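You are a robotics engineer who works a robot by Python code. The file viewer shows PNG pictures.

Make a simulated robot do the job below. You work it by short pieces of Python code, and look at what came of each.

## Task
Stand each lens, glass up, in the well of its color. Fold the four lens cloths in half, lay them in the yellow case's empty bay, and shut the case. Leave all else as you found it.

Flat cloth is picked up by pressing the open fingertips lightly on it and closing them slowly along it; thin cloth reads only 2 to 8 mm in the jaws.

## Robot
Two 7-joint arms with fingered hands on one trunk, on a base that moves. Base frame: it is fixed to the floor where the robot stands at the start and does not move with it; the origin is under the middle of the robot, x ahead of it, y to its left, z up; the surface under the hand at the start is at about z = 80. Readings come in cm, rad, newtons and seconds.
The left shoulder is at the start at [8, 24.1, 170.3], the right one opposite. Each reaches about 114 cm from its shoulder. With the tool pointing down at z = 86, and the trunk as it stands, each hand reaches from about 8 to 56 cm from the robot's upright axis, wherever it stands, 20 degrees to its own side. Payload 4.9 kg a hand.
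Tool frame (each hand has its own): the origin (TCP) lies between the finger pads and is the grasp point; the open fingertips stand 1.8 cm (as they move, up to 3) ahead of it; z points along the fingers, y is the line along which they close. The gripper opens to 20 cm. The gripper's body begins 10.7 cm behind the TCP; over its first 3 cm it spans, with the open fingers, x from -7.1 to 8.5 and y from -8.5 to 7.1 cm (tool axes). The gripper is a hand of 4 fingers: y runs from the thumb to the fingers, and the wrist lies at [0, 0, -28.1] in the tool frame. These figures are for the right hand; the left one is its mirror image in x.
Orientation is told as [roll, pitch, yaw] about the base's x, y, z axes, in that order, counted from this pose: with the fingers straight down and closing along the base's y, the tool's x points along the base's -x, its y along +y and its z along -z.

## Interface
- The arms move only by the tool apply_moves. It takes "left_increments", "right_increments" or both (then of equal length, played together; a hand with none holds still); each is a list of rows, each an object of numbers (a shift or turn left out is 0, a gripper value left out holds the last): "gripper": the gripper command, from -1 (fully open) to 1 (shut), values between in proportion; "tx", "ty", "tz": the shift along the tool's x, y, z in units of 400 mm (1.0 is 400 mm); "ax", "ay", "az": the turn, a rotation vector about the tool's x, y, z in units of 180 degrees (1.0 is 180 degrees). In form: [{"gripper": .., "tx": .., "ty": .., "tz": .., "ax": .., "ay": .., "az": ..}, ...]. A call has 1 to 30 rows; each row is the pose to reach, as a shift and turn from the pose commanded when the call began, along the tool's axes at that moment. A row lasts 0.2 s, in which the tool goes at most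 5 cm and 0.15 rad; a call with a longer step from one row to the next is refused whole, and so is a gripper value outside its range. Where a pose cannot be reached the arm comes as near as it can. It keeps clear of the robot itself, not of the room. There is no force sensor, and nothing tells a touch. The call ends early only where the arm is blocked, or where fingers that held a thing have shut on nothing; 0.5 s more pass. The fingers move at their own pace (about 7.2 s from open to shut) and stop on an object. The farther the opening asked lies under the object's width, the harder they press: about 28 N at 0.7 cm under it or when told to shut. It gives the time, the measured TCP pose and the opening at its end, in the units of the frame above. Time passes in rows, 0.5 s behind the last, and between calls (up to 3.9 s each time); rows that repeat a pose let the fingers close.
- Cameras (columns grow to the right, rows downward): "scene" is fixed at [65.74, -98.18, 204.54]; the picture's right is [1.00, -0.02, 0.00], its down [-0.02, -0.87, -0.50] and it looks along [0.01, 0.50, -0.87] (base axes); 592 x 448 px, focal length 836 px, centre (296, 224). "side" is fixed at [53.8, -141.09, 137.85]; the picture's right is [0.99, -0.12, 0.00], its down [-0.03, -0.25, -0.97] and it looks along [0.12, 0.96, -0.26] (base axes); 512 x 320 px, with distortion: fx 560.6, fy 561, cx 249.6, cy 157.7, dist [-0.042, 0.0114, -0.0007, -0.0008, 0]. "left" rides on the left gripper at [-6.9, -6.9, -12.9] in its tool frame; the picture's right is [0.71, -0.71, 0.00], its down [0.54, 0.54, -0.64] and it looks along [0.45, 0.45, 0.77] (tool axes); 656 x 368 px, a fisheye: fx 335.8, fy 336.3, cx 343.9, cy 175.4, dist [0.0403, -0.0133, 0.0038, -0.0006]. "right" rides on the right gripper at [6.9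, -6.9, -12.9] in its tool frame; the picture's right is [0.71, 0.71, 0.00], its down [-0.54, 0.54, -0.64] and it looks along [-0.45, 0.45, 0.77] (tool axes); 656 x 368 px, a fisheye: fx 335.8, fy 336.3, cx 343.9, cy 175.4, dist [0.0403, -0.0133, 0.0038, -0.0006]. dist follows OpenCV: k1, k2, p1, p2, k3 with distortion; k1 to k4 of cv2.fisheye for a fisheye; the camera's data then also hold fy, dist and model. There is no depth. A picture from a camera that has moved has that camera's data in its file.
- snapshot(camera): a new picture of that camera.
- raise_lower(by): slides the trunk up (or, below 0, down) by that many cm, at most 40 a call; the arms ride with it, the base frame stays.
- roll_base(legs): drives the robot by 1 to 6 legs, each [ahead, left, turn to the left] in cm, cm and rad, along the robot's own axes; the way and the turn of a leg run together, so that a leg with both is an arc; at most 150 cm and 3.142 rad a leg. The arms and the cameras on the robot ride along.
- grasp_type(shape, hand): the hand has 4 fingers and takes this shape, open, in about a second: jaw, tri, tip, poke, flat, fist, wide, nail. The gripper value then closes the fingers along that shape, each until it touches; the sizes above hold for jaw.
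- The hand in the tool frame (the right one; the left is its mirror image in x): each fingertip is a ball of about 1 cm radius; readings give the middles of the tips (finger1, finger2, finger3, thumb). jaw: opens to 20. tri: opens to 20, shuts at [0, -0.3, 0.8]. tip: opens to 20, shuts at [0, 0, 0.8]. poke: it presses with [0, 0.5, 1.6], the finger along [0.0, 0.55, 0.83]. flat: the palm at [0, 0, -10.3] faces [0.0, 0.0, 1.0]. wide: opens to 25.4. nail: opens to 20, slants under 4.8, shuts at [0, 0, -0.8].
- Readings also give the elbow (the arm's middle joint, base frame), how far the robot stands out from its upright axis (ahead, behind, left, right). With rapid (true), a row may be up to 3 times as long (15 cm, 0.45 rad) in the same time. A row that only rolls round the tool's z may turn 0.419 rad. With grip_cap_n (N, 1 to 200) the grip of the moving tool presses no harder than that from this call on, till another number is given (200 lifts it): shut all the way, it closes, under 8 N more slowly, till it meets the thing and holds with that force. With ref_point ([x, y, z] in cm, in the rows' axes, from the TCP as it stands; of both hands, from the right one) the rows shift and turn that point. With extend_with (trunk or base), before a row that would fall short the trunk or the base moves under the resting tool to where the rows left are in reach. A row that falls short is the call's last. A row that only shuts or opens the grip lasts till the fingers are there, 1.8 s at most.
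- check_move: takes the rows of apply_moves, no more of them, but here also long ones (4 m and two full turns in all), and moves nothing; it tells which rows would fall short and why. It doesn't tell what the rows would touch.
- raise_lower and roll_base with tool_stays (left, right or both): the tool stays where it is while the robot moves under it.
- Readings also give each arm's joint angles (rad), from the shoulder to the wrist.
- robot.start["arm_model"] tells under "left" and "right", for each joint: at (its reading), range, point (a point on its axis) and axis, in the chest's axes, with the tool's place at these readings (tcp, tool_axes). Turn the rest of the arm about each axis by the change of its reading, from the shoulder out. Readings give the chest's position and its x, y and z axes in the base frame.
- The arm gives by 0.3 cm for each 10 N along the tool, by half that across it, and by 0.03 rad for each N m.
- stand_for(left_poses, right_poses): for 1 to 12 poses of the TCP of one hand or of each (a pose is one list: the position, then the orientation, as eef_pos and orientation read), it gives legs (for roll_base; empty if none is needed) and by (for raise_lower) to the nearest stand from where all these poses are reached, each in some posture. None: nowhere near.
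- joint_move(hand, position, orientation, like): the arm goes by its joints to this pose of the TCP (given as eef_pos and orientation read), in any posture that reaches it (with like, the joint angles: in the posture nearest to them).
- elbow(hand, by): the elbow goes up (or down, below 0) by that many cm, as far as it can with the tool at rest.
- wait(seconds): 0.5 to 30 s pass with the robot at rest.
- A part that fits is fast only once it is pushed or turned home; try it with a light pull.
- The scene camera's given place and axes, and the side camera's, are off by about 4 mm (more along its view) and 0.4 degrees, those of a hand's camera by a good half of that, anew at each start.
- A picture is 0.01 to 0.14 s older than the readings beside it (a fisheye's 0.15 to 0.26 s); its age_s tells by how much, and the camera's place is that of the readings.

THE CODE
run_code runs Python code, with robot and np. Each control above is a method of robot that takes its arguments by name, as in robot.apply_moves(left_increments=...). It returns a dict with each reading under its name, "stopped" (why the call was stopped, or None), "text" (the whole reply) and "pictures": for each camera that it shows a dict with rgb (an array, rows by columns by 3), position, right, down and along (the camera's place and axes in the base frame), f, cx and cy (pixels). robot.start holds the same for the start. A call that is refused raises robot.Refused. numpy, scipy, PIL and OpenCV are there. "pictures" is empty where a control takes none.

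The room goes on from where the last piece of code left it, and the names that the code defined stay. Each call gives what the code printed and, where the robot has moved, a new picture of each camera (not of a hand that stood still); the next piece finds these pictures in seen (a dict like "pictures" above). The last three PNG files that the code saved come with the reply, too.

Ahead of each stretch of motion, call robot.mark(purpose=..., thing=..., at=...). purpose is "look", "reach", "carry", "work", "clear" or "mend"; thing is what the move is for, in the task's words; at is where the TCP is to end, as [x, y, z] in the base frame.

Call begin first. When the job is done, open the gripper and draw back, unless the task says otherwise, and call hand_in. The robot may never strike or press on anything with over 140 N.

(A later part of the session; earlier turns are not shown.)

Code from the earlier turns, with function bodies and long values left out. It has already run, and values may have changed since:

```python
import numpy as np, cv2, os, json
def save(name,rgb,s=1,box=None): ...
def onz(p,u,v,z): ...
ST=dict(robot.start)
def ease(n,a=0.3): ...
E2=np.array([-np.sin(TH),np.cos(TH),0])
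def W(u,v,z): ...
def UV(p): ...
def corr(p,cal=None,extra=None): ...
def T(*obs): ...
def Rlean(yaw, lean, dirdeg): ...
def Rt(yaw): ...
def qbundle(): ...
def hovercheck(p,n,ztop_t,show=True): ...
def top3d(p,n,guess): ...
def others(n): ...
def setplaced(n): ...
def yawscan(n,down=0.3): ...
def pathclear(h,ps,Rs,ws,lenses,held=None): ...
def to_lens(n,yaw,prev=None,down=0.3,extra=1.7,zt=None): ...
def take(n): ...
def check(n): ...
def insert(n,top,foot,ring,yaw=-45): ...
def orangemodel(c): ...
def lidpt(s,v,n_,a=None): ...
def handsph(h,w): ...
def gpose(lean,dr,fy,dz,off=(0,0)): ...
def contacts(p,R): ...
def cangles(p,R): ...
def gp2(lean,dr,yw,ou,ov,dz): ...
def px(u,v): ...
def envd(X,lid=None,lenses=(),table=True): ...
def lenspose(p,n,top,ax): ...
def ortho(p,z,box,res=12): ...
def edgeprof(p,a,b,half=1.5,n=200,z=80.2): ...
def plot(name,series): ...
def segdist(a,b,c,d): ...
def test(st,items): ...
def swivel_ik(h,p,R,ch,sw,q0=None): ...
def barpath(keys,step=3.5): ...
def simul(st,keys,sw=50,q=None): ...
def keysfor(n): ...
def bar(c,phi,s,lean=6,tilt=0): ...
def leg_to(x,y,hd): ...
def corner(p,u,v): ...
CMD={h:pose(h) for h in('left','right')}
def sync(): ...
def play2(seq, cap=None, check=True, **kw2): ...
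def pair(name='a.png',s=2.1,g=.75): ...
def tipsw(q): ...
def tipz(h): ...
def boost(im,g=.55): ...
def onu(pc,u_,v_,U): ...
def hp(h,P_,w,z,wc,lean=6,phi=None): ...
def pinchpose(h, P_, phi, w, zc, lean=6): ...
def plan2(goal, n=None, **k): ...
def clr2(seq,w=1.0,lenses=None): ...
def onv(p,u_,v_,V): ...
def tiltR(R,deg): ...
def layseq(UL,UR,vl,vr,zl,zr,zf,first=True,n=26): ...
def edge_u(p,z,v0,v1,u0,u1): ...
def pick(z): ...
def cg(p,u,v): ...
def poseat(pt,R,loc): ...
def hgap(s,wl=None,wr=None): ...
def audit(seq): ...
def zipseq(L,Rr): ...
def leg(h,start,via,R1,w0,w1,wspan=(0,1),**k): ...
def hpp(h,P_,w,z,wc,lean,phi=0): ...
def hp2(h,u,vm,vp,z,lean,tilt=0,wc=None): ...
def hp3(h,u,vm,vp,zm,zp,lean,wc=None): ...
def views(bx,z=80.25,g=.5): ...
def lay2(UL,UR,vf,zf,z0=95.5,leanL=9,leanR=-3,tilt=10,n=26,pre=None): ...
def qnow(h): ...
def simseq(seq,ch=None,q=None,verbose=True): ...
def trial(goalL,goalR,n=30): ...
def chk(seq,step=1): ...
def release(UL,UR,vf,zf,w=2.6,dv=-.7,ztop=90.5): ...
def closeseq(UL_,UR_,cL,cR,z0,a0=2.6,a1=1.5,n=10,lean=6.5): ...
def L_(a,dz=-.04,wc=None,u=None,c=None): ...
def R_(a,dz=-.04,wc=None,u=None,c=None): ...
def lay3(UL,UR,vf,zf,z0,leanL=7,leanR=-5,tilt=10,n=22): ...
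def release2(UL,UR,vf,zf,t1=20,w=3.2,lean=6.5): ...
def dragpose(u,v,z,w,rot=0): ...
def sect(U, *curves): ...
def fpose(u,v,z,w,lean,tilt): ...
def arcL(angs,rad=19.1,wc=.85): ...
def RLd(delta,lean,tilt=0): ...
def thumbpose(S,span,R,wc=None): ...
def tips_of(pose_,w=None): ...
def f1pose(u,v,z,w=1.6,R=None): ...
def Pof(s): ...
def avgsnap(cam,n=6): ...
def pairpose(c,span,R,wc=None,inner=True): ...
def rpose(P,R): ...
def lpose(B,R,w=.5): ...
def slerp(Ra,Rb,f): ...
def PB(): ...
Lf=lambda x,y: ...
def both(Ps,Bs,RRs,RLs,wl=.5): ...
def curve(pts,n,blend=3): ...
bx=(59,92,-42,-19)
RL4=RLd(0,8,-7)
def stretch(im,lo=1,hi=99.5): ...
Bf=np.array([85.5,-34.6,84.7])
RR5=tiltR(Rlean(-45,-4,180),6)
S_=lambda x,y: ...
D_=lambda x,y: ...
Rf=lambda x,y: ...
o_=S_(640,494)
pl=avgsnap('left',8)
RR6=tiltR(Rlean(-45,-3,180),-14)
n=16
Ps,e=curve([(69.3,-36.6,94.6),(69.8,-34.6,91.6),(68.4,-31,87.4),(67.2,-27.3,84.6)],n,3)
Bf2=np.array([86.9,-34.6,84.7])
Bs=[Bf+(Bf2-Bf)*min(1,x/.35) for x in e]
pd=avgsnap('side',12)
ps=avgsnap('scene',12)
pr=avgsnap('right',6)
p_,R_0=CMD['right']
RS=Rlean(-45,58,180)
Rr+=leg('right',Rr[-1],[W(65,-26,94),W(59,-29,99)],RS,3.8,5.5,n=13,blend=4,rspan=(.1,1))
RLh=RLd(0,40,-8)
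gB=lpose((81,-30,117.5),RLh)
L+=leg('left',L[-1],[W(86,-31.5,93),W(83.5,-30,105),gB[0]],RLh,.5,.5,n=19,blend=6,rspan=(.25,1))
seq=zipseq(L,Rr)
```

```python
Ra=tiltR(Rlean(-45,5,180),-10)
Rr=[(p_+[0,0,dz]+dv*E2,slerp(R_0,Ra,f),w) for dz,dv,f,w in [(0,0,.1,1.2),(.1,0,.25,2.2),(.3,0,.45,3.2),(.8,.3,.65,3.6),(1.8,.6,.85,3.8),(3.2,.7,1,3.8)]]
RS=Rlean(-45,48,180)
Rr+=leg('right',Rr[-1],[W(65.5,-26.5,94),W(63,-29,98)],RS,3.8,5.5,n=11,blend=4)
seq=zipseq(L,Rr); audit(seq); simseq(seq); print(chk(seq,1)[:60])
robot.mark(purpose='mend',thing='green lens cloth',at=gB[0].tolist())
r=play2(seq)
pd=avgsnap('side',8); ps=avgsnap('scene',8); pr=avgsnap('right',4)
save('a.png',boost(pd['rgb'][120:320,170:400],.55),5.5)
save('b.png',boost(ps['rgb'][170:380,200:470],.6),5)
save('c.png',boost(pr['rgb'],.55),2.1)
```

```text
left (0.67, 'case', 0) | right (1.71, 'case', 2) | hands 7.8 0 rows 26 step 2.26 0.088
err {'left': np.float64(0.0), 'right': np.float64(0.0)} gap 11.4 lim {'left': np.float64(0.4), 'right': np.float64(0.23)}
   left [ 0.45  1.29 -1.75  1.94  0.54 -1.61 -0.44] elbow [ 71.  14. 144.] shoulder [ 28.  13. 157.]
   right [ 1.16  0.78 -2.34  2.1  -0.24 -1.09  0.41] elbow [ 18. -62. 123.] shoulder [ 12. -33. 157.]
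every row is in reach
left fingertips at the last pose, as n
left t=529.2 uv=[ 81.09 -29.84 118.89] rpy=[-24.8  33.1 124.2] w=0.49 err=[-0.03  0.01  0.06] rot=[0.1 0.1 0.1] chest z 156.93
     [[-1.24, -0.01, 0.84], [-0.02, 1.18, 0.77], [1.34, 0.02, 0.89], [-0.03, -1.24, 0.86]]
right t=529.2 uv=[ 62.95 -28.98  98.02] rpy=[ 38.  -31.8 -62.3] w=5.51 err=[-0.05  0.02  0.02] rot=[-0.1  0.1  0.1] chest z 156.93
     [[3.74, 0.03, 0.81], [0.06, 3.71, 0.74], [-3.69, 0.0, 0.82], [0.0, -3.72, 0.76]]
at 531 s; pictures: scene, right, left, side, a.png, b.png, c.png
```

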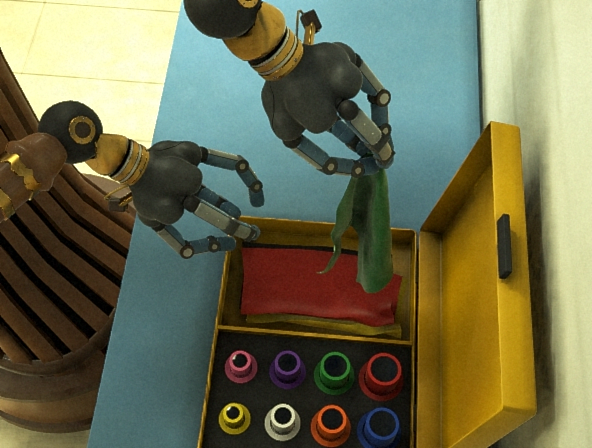

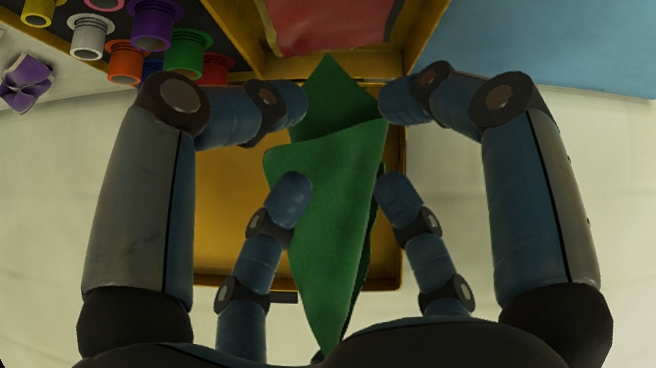

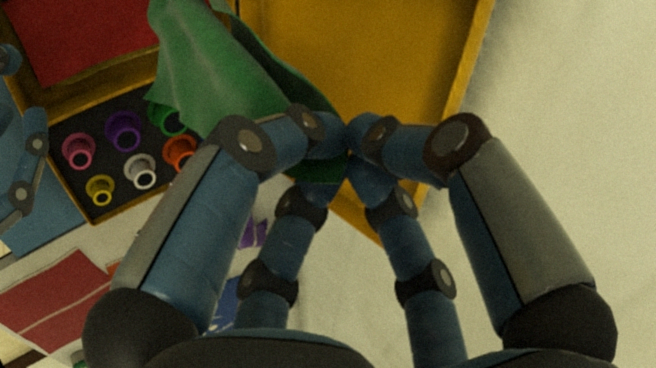

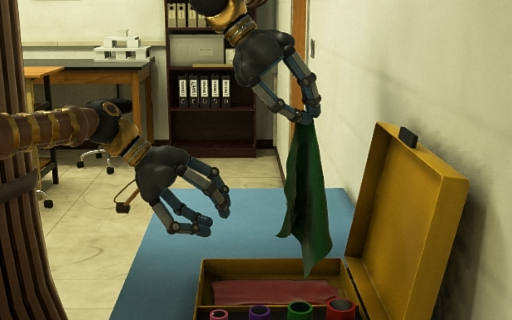

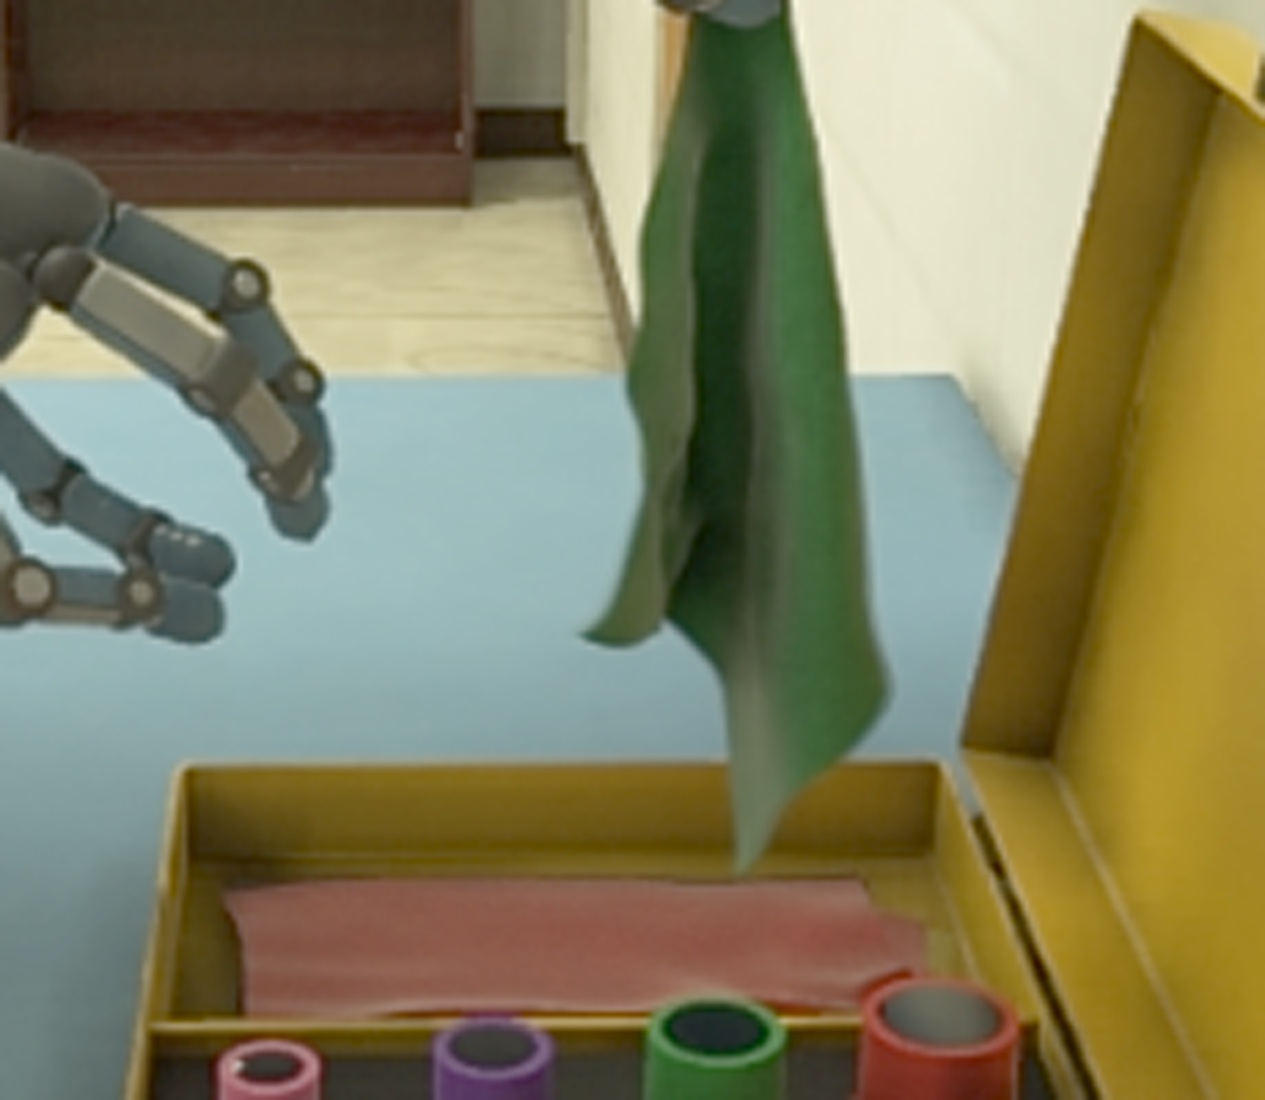

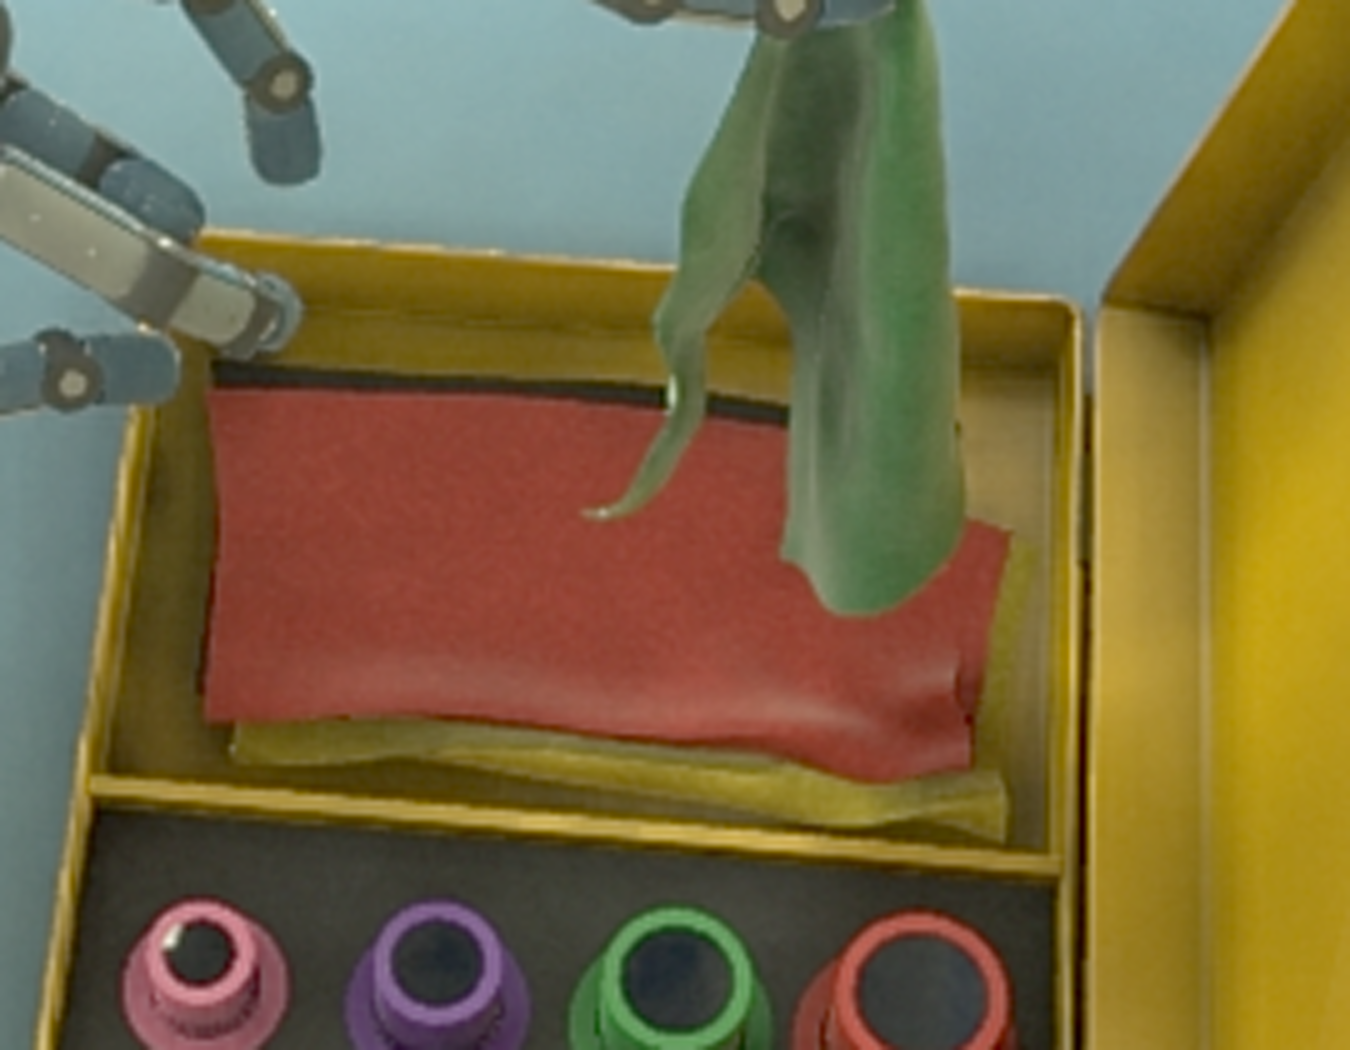

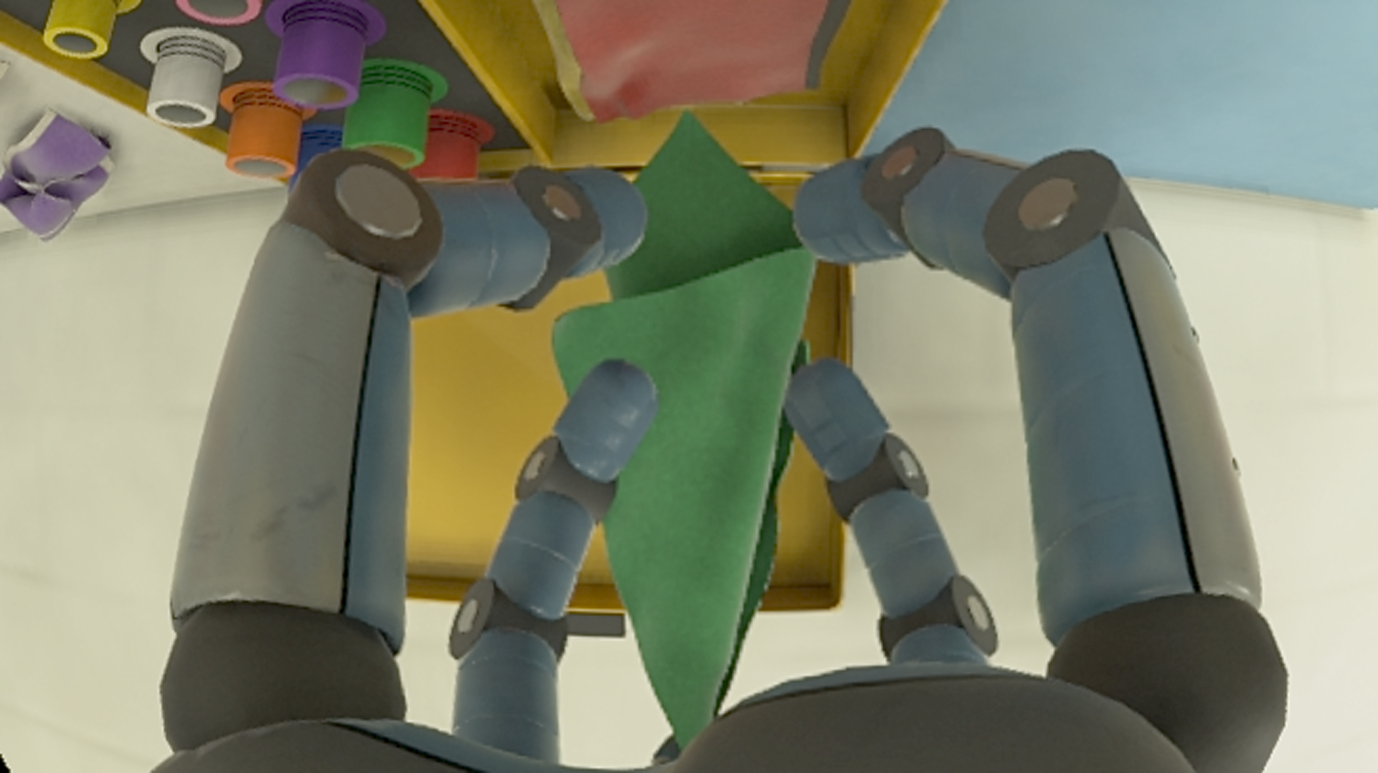

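```python
pl=avgsnap('left',10); pd=avgsnap('side',12); ps=avgsnap('scene',12); pr=avgsnap('right',6)
save('a.png',np.hstack([cv2.resize(stretch(pd['rgb'][190:255,265:315]),None,fx=13,fy=13,interpolation=cv2.INTER_CUBIC),cv2.resize(stretch(ps['rgb'][215:280,310:360]),None,fx=13,fy=13,interpolation=cv2.INTER_CUBIC)]),1)
save('b.png',stretch(pl['rgb'][0:150,130:300]),7)
save('c.png',stretch(pr['rgb'][100:260,245:405]),7)
```

```text
at 531 s; pictures: a.png, b.png, c.png
```

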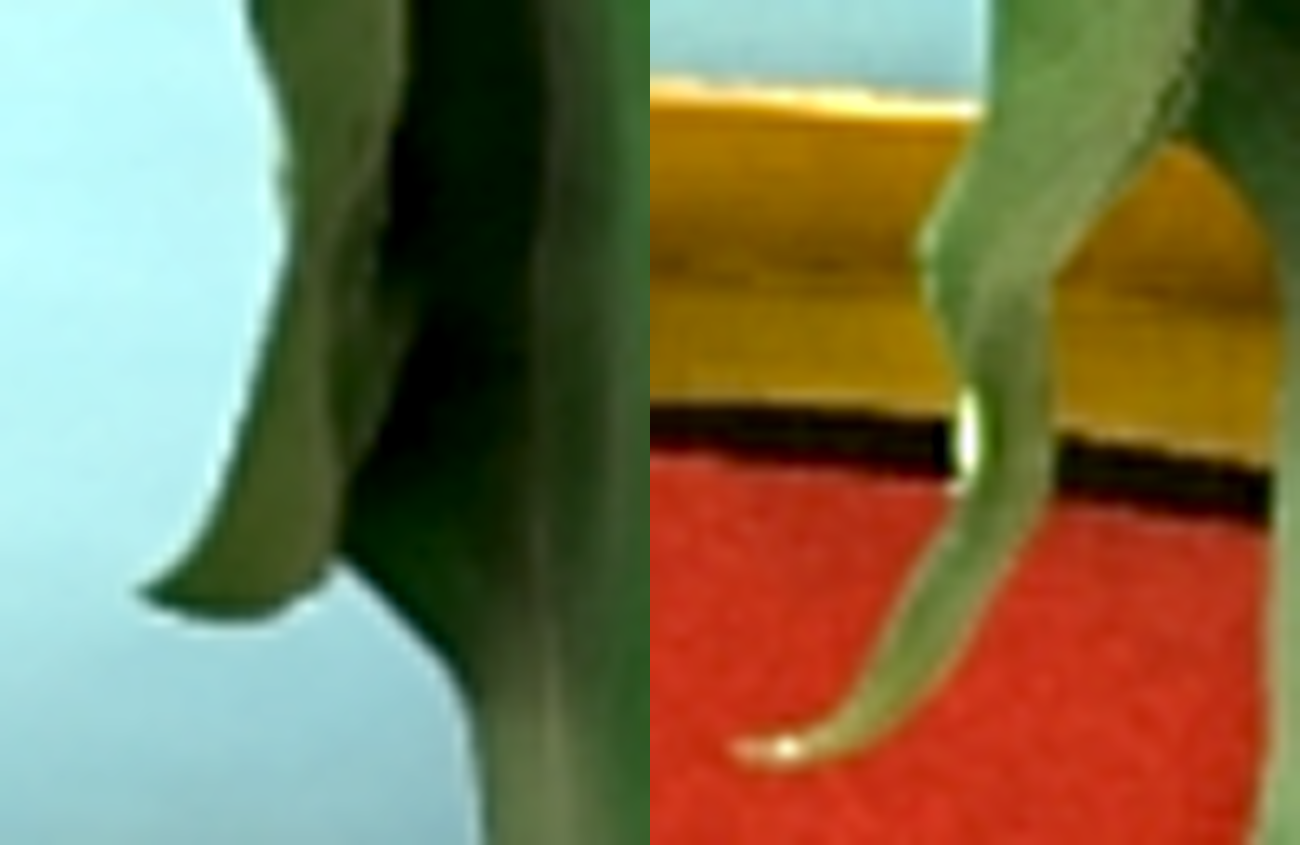

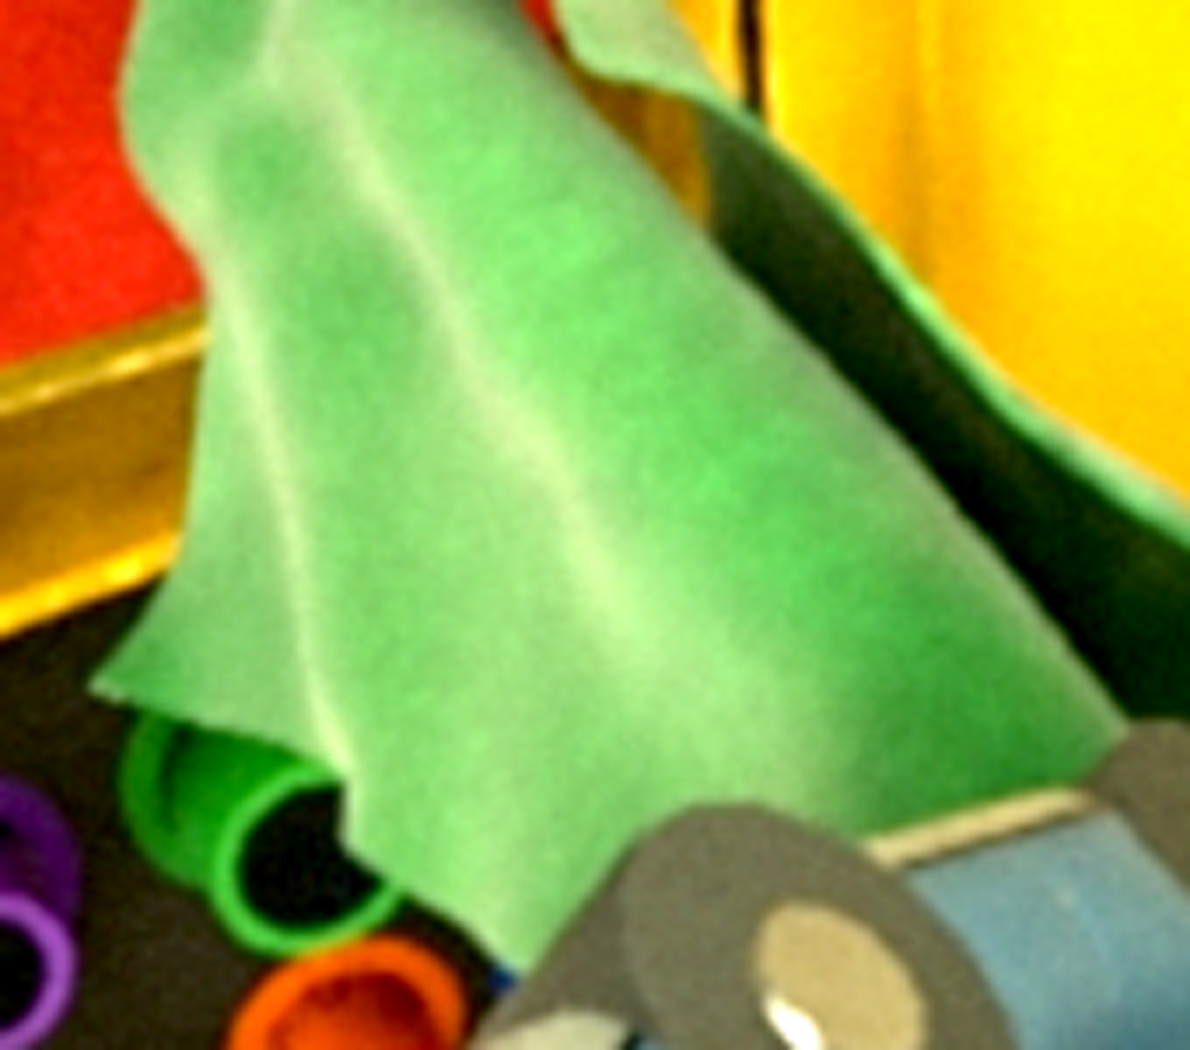

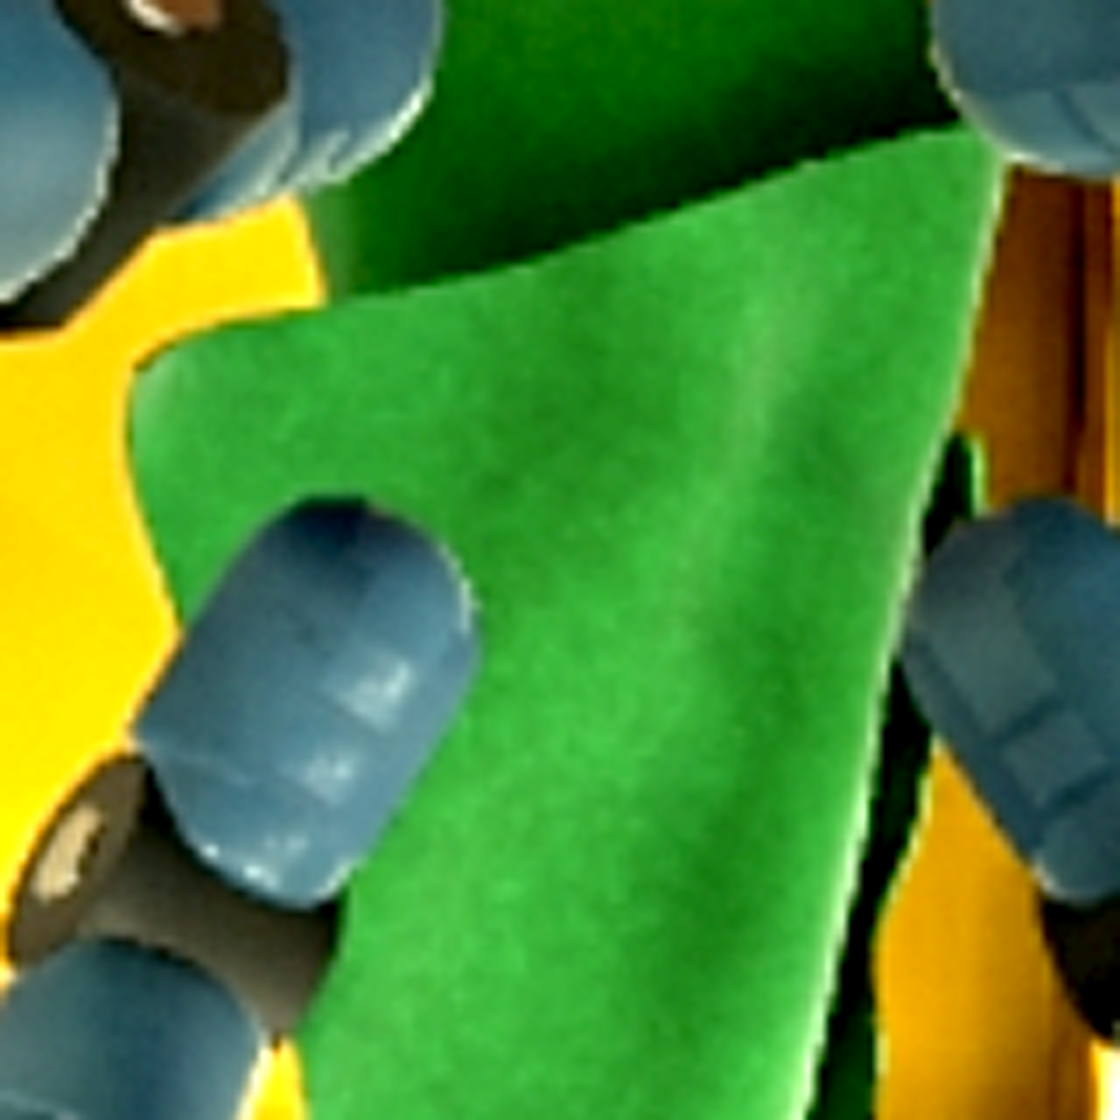

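```python
D_=lambda x,y:(pd,265+(x+.5)/13-.5,190+(y+.5)/13-.5)
S_=lambda x,y:(ps,310+(x-650+.5)/13-.5,215+(y+.5)/13-.5)
Lf=lambda x,y:(pl,130+(x+.5)/7-.5,(y+.5)/7-.5)
Rf=lambda x,y:(pr,245+(x+.5)/7-.5,100+(y+.5)/7-.5)
print('tip',T(D_(135,594),S_(728,748),Lf(88,688),Rf(135,372)))
def curvepts(ref,other,N=60):
    # for each ref point, nearest intersection with the polyline 'other'
    out=[]; oc=np.array([o[1:] for o in other]); t=np.linspace(0,len(oc)-1,N*len(oc))
    C=np.stack([np.interp(t,range(len(oc)),oc[:,k]) for k in range(2)],1)
    for q in ref:
        res=[T(q,(other[0][0],c[0],c[1])) for c in C[::6]]; i=int(np.argmin([max(r[1]) for r in res])); out.append((res[i][0].tolist(),round(max(res[i][1]),2)))
    return out
print('near edge'); [print(x) for x in curvepts([Rf(220,322),Rf(330,303),Rf(480,272),Rf(650,225),Rf(800,165)],[S_(728,748),S_(800,768),S_(890,735),S_(950,660),S_(1010,560),S_(1052,490),S_(1055,380),S_(1050,275),S_(1110,200),S_(1165,140)])]
print('side edge'); [print(x) for x in curvepts([Rf(128,450),Rf(150,550),Rf(178,620),Rf(300,1050)],[D_(135,594),D_(200,545),D_(228,470),D_(255,370),D_(280,270),D_(290,210),D_(283,160),D_(250,30)])]
```

```text
tip (array([ 75.06, -35.71,  96.45]), [0.03, 0.07, 0.09, 0.09])
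near edge
([76.72, -35.06, 95.69], 0.01)
([77.56, -33.72, 95.36], 0.01)
([78.29, -31.8, 94.85], 0.0)
([78.49, -29.5, 94.19], 0.01)
([78.44, -27.45, 93.38], 0.01)
side edge
([75.97, -36.08, 97.39], 0.0)
([76.42, -35.88, 98.67], 0.02)
([76.67, -35.58, 99.53], 0.01)
([76.66, -34.15, 104.74], 0.38)
at 531 s; pictures: none, as the robot has not moved
```

```python
RG=Rlean(20,66,245); C=W(77.35,-34.15,98.0); zt=RG[:,2]
pG=C-.85*zt
print('tool z',UV(zt).round(2),'tips',[UV(pG+RG@np.array(t)).round(1).tolist() for t in [(1.45,0,.85),(0,1.45,.85),(-1.45,0,.85),(0,-1.45,.85)]])
Rr=leg('right',CMD['right'],[W(67.5,-39.5,101.5),pG-7.5*zt,pG],RG,5.5,5.2,n=20,blend=4,rspan=(0,.68))
seq=zipseq([(*CMD['left'],.5)],Rr); audit(seq); simseq(seq); print(chk(seq,1)[:60])
cl=np.array([W(*x) for x in [(75.06,-35.7,96.45),(76.7,-35.06,95.7),(78.3,-31.8,94.85),(78.5,-29.5,94.2),(76.4,-35.9,98.7),(76.7,-34.15,104.7),(76.6,-35,102),(77,-30,100),(78,-25,96),(82,-33,92),(83,-33,98)]])
for p,R,w in Rr[8:]:
    S=handsph('right',w); X=S[:,:3]@R.T+p; d=np.linalg.norm(X[:,None]-cl[None],axis=2)-S[:,3:4]; print(round(d.min(),1),int(d.min(0).argmin()),end=' | ')
```

```text
tool z [ 0.39  0.83 -0.41] tips [[76.2, -34.1, 97.1], [76.6, -33.3, 98.9], [78.5, -34.2, 98.9], [78.1, -35.0, 97.1]]
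left (9, None, None) | right (5.68, 'purple', 19) | hands 12.9 18 rows 20 step 1.54 0.108
err {'left': np.float64(0.0), 'right': np.float64(0.0)} gap 31.1 lim {'left': np.float64(0.41), 'right': np.float64(0.23)}
   left [ 0.45  1.31 -1.76  1.94  0.55 -1.6  -0.43] elbow [ 71.  14. 144.] shoulder [ 28.  13. 157.]
   right [ 0.72  1.12 -2.12  1.18 -0.18  0.71  0.27] elbow [ 35. -65. 136.] shoulder [ 12. -33. 157.]
every row is in reach
left fingertips at the last pose, as n
6.1 6 | 5.7 6 | 5.2 6 | 4.7 6 | 4.0 6 | 3.3 6 | 2.1 6 | 1.0 0 | 0.2 0 | 0.3 0 | 0.6 0 | 0.9 0 |
at 531 s; pictures: scene, side
```

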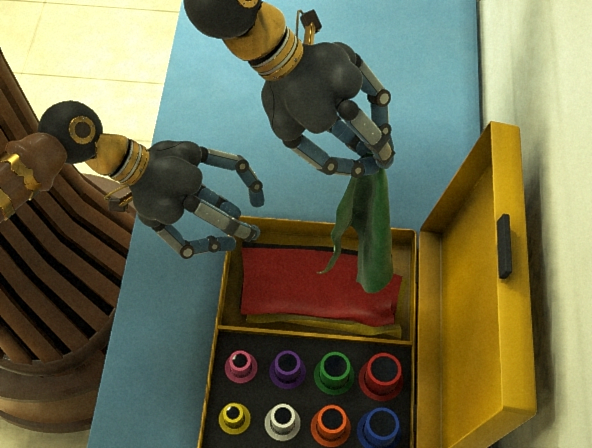

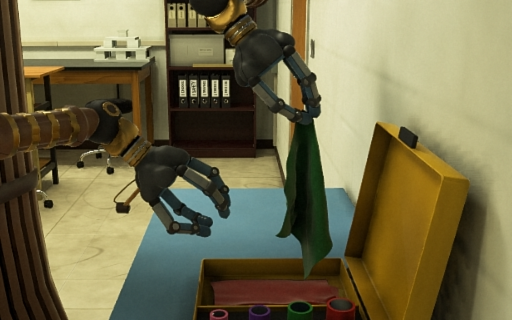

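```python
Rr2=Rr+[(pG,RG,w) for w in (4.4,3.6)]
robot.mark(purpose='reach',thing='green lens cloth',at=pG.tolist())
r=play2([{'right':a} for a in Rr2]); print(tipz('right'),np.round(ST['right_joint angles'],2))
pl=avgsnap('left',6); pd=avgsnap('side',6); pr=avgsnap('right',4)
save('a.png',boost(pr['rgb'],.55),2.1)
save('b.png',boost(pl['rgb'][0:220,60:360],.55),4)
```

```text
right t=537.2 uv=[ 76.95 -34.92  98.38] rpy=[ 58.  -40.2  -9.2] w=3.67 err=[-0.08 -0.06  0.03] rot=[ 0.1 -0.   0.1] chest z 156.93
     [[2.57, 0.07, 0.62], [-0.07, 2.63, 0.69], [-2.62, 0.04, 0.7], [0.01, -2.79, 0.8]]
[[75.19, -34.26, 96.51], [75.9, -32.88, 99.85], [79.19, -34.42, 99.81], [78.7, -35.81, 96.24]] [ 0.73  1.13 -2.13  1.2  -0.18  0.7   0.26]
at 537 s; pictures: scene, right, side, a.png, b.png
```

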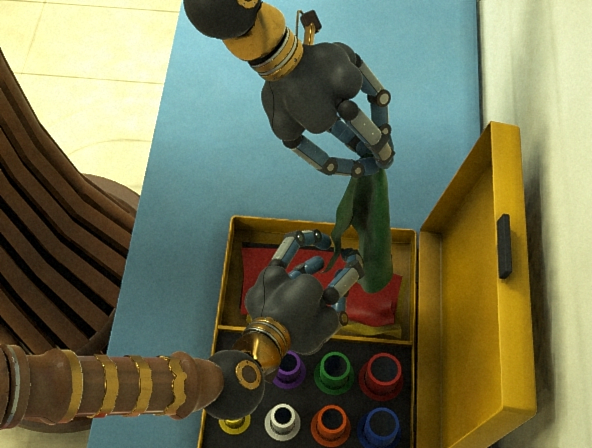

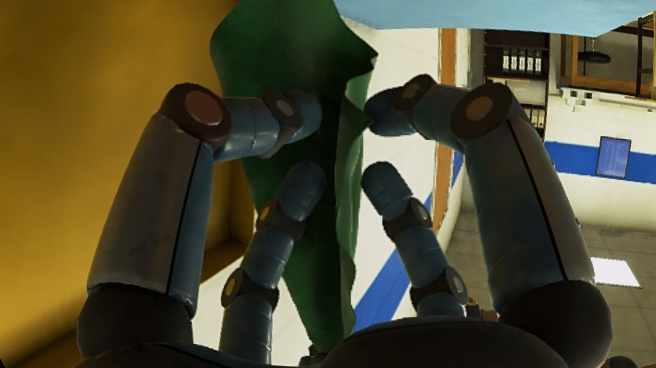

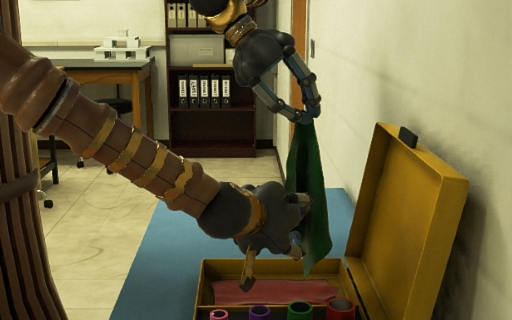

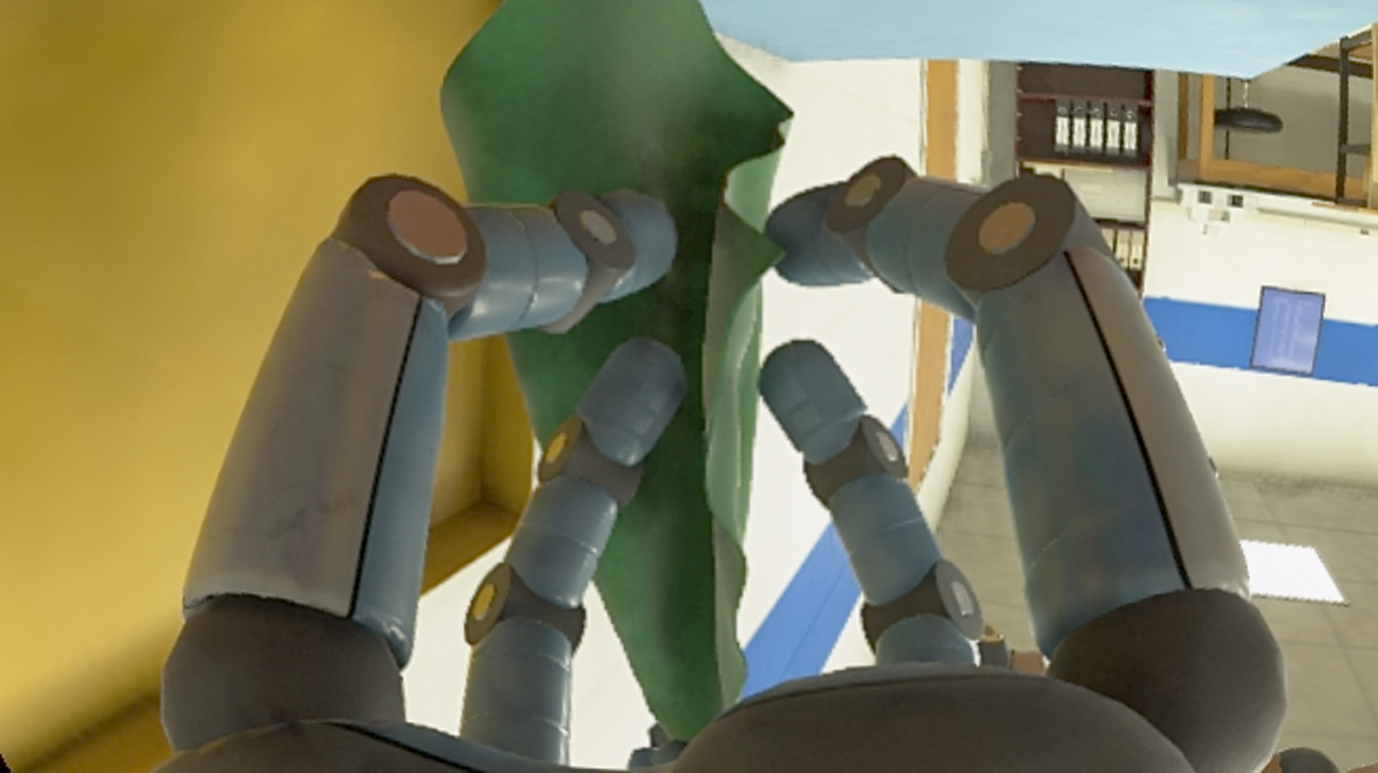

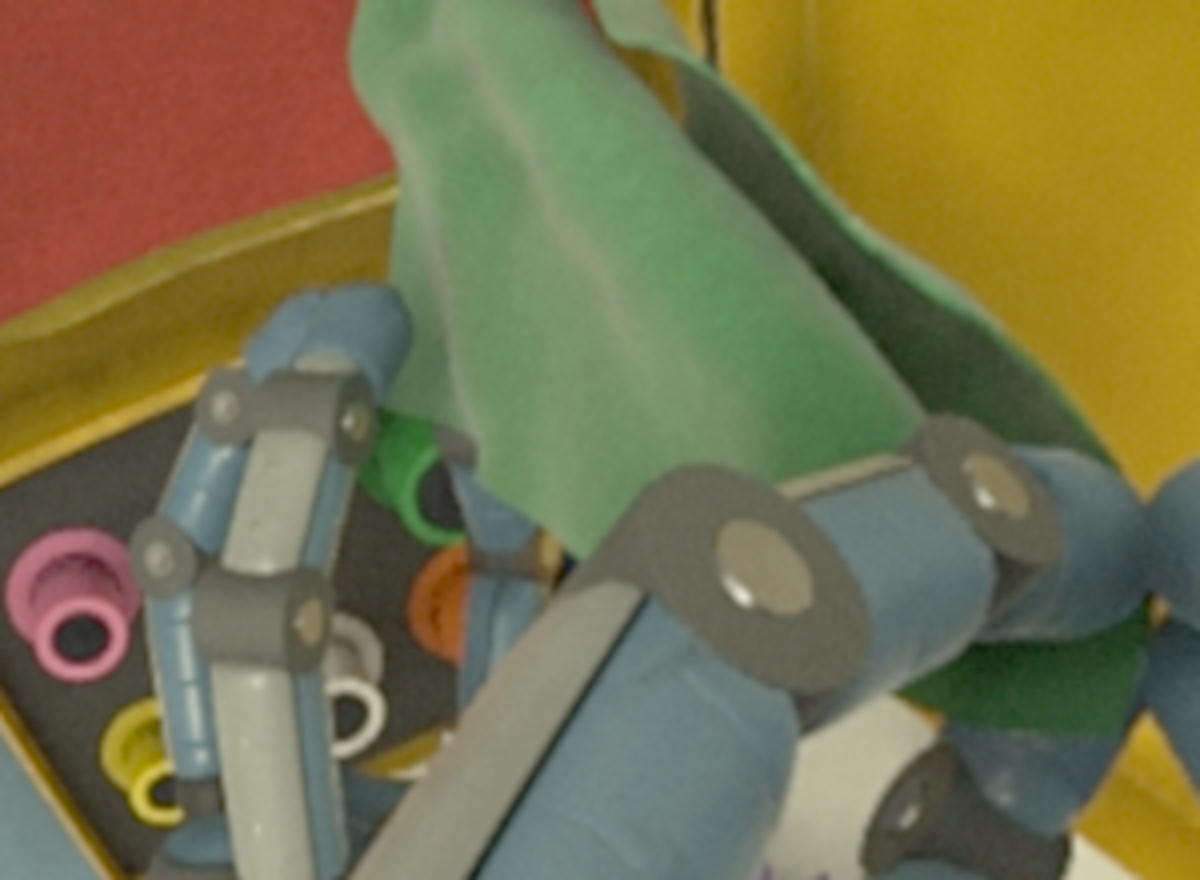

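```python
robot.mark(purpose='work',thing='green lens cloth',at=pG.tolist())
r=play2([{'right':(pG,RG,w)} for w in (2.6,1.7,1.0,.5,.5)])
print(tipz('right'))
PT=np.array([-.65,.65,.88])
Q0,B0=PB(); print(Q0.round(2),B0.round(2),np.linalg.norm(Q0-B0).round(2))
pl=avgsnap('left',6); pr=avgsnap('right',4)
save('a.png',boost(pr['rgb'],.55),2.1)
save('b.png',boost(avgsnap('scene')['rgb'][170:330,260:420],.6),7)
```

```text
right t=540.0 uv=[ 76.96 -34.92  98.38] rpy=[ 58.  -40.2  -9.2] w=1.08 err=[-0.07 -0.06  0.03] rot=[ 0.1 -0.   0.1] chest z 156.93
     [[1.46, 0.08, 0.77], [0.0, 1.31, 0.73], [-1.29, 0.05, 0.56], [-0.09, -1.26, 0.78]]
[[76.1, -34.18, 97.18], [76.56, -33.58, 98.93], [78.13, -34.47, 99.02], [77.98, -34.98, 97.31]]
[ 77.52 -33.79  98.83] [ 81.  -30.  117.5] 19.37
at 545 s; pictures: scene, right, side, a.png, b.png
```

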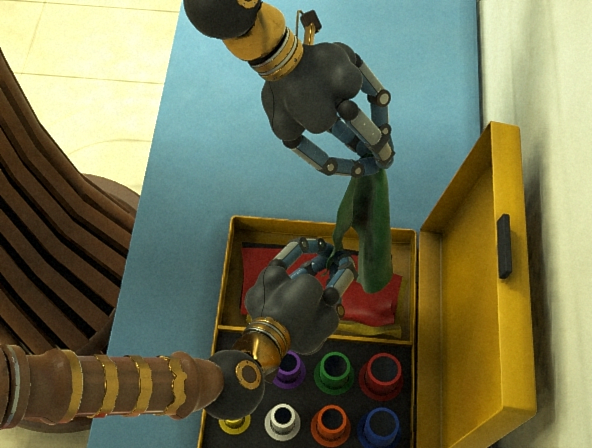

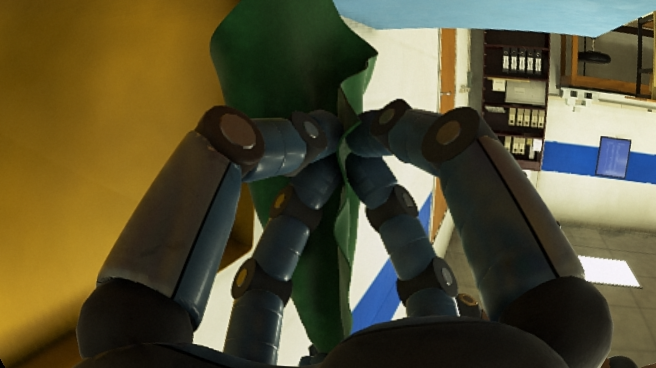

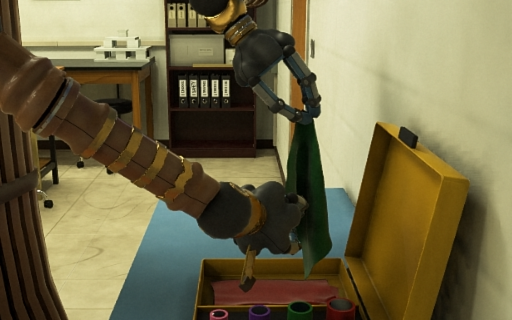

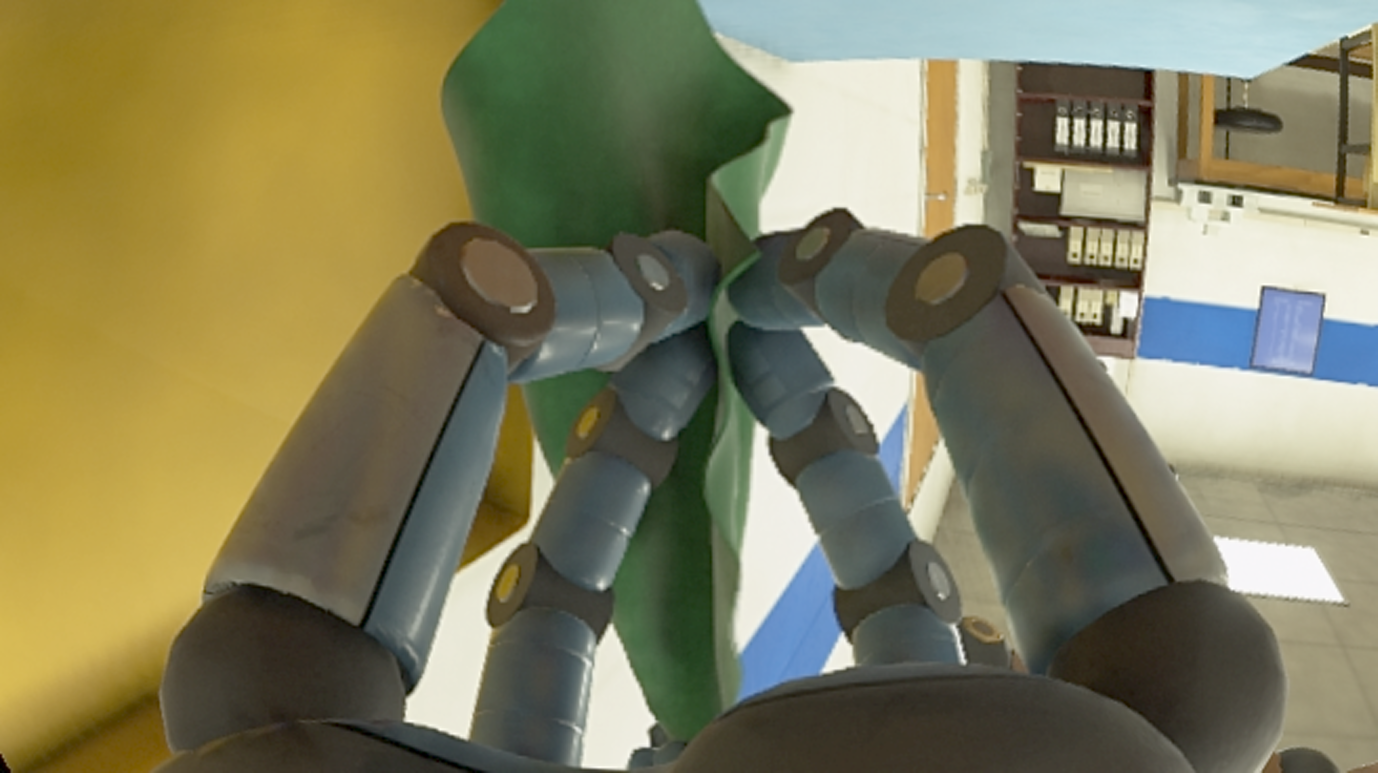

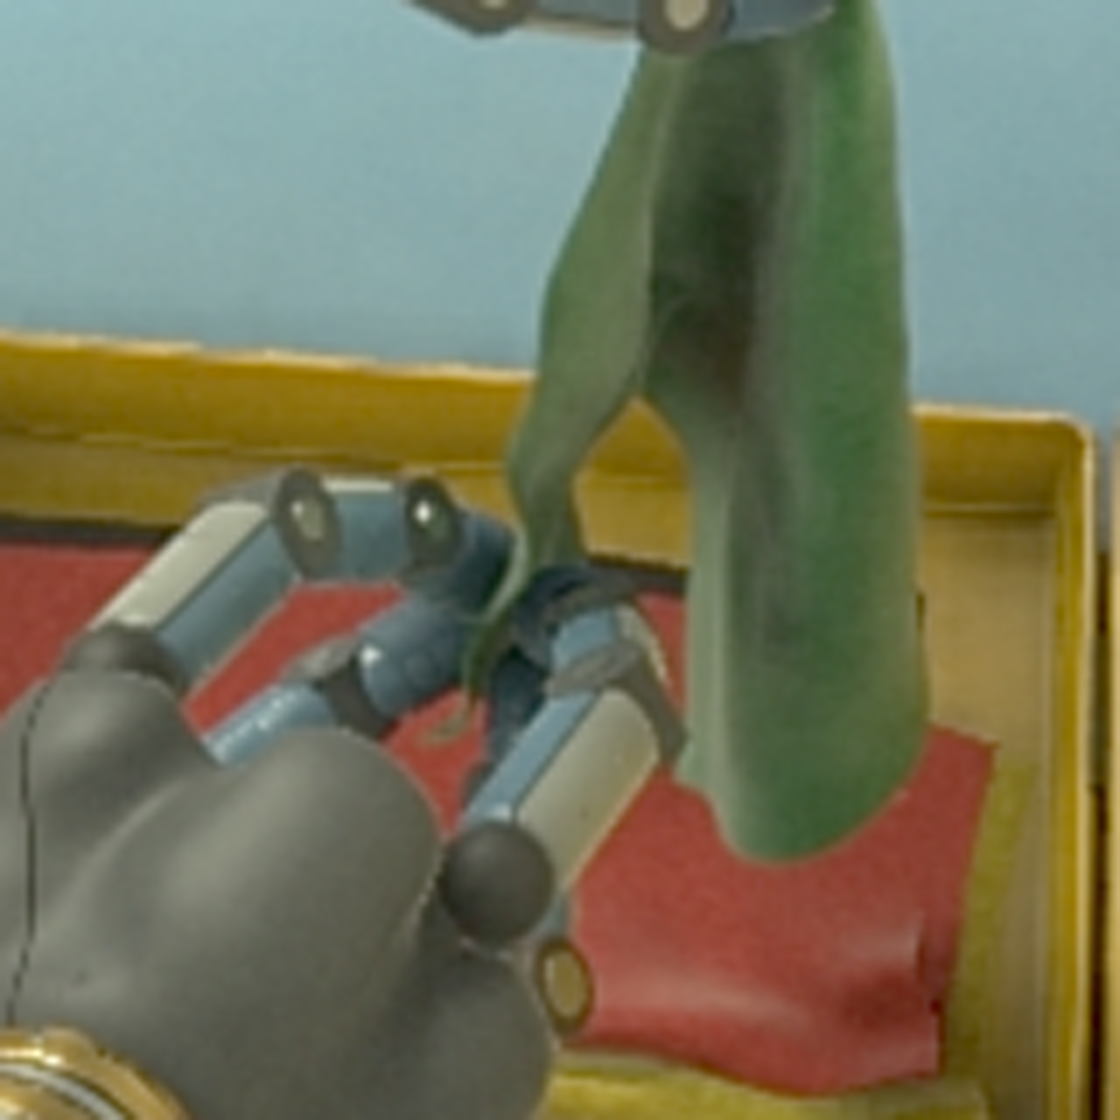

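```python
RLa=RLd(0,7,-12); RRa=tiltR(Rlean(-45,4,180),0)
B1=np.array([86.3,-35.3,107.3]); d0=Q0-B0; d1=np.array([-19.5,0,0])
n=22; e=ease(n); seq=[]
ang=np.arccos(d0@d1/np.linalg.norm(d0)/np.linalg.norm(d1))
for x in e:
    d=(np.sin((1-x)*ang)*d0+np.sin(x*ang)*d1)/np.sin(ang)
    al=np.degrees(np.arccos(-d[2]/np.linalg.norm(d)))
    fz=np.clip((al-35)/55,0,1)**2
    B=B0+(B1-B0)*np.array([x,x,fz])
    seq.append({'right':rpose(B+d,slerp(RG,RRa,x))[:2]+(.5,),'left':lpose(B,slerp(RLh,RLa,x))})
audit(seq); simseq(seq); print(chk(seq,1)[:300])
for s in seq[2::3]: print(UV(s['right'][0]).round(1),UV(s['left'][0]).round(1),round(hgap(s),1))
```

```text
right (5.97, 'purple', 0) | left (5.0, 'lid', 21) | hands 9.4 21 rows 22 step 1.38 0.087
err {'right': np.float64(0.0), 'left': np.float64(0.0)} gap 20.7 lim {'right': np.float64(0.04), 'left': np.float64(0.41)}
   right [ 0.24  1.95 -2.52  1.94  1.59 -0.55  0.41] elbow [ 50. -54. 170.] shoulder [ 12. -33. 157.]
   left [ 0.36  1.19 -1.56  1.33  1.12 -1.26 -1.01] elbow [ 70.   9. 140.] shoulder [ 28.  13. 157.]
every row is in reach
left fingertips at the last pose, as now bent (base frame): [[82.1, -43.8, 107.3], [81.9, -45.4, 107.6], [83.7, -45.6, 107.7], [83.8, -43.8, 107.5]]
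right fingertips at the last pose, as now bent (base frame): [[60.8, -41.1, 107.4], [62.6, -41.5, 107.6], [62.3, -43.4, 107.6], [
[ 75.5 -35.1  98.8] [ 81.5 -30.2 118.8] 13.4
[ 72.4 -35.5 100.5] [ 82.4 -31.  118.8] 12.4
[ 69.3 -35.8 103. ] [ 83.5 -31.9 118.6] 11.4
[ 67.  -35.8 105.4] [ 84.5 -32.8 117.3] 11.1
[ 65.6 -35.7 107.1] [ 85.5 -33.7 114.8] 10.9
[ 65.4 -35.5 108. ] [ 86.5 -34.5 111.3] 9.9
[ 65.8 -35.3 108.1] [ 87.1 -35.1 108.6] 9.5
at 550 s; pictures: scene, side
```

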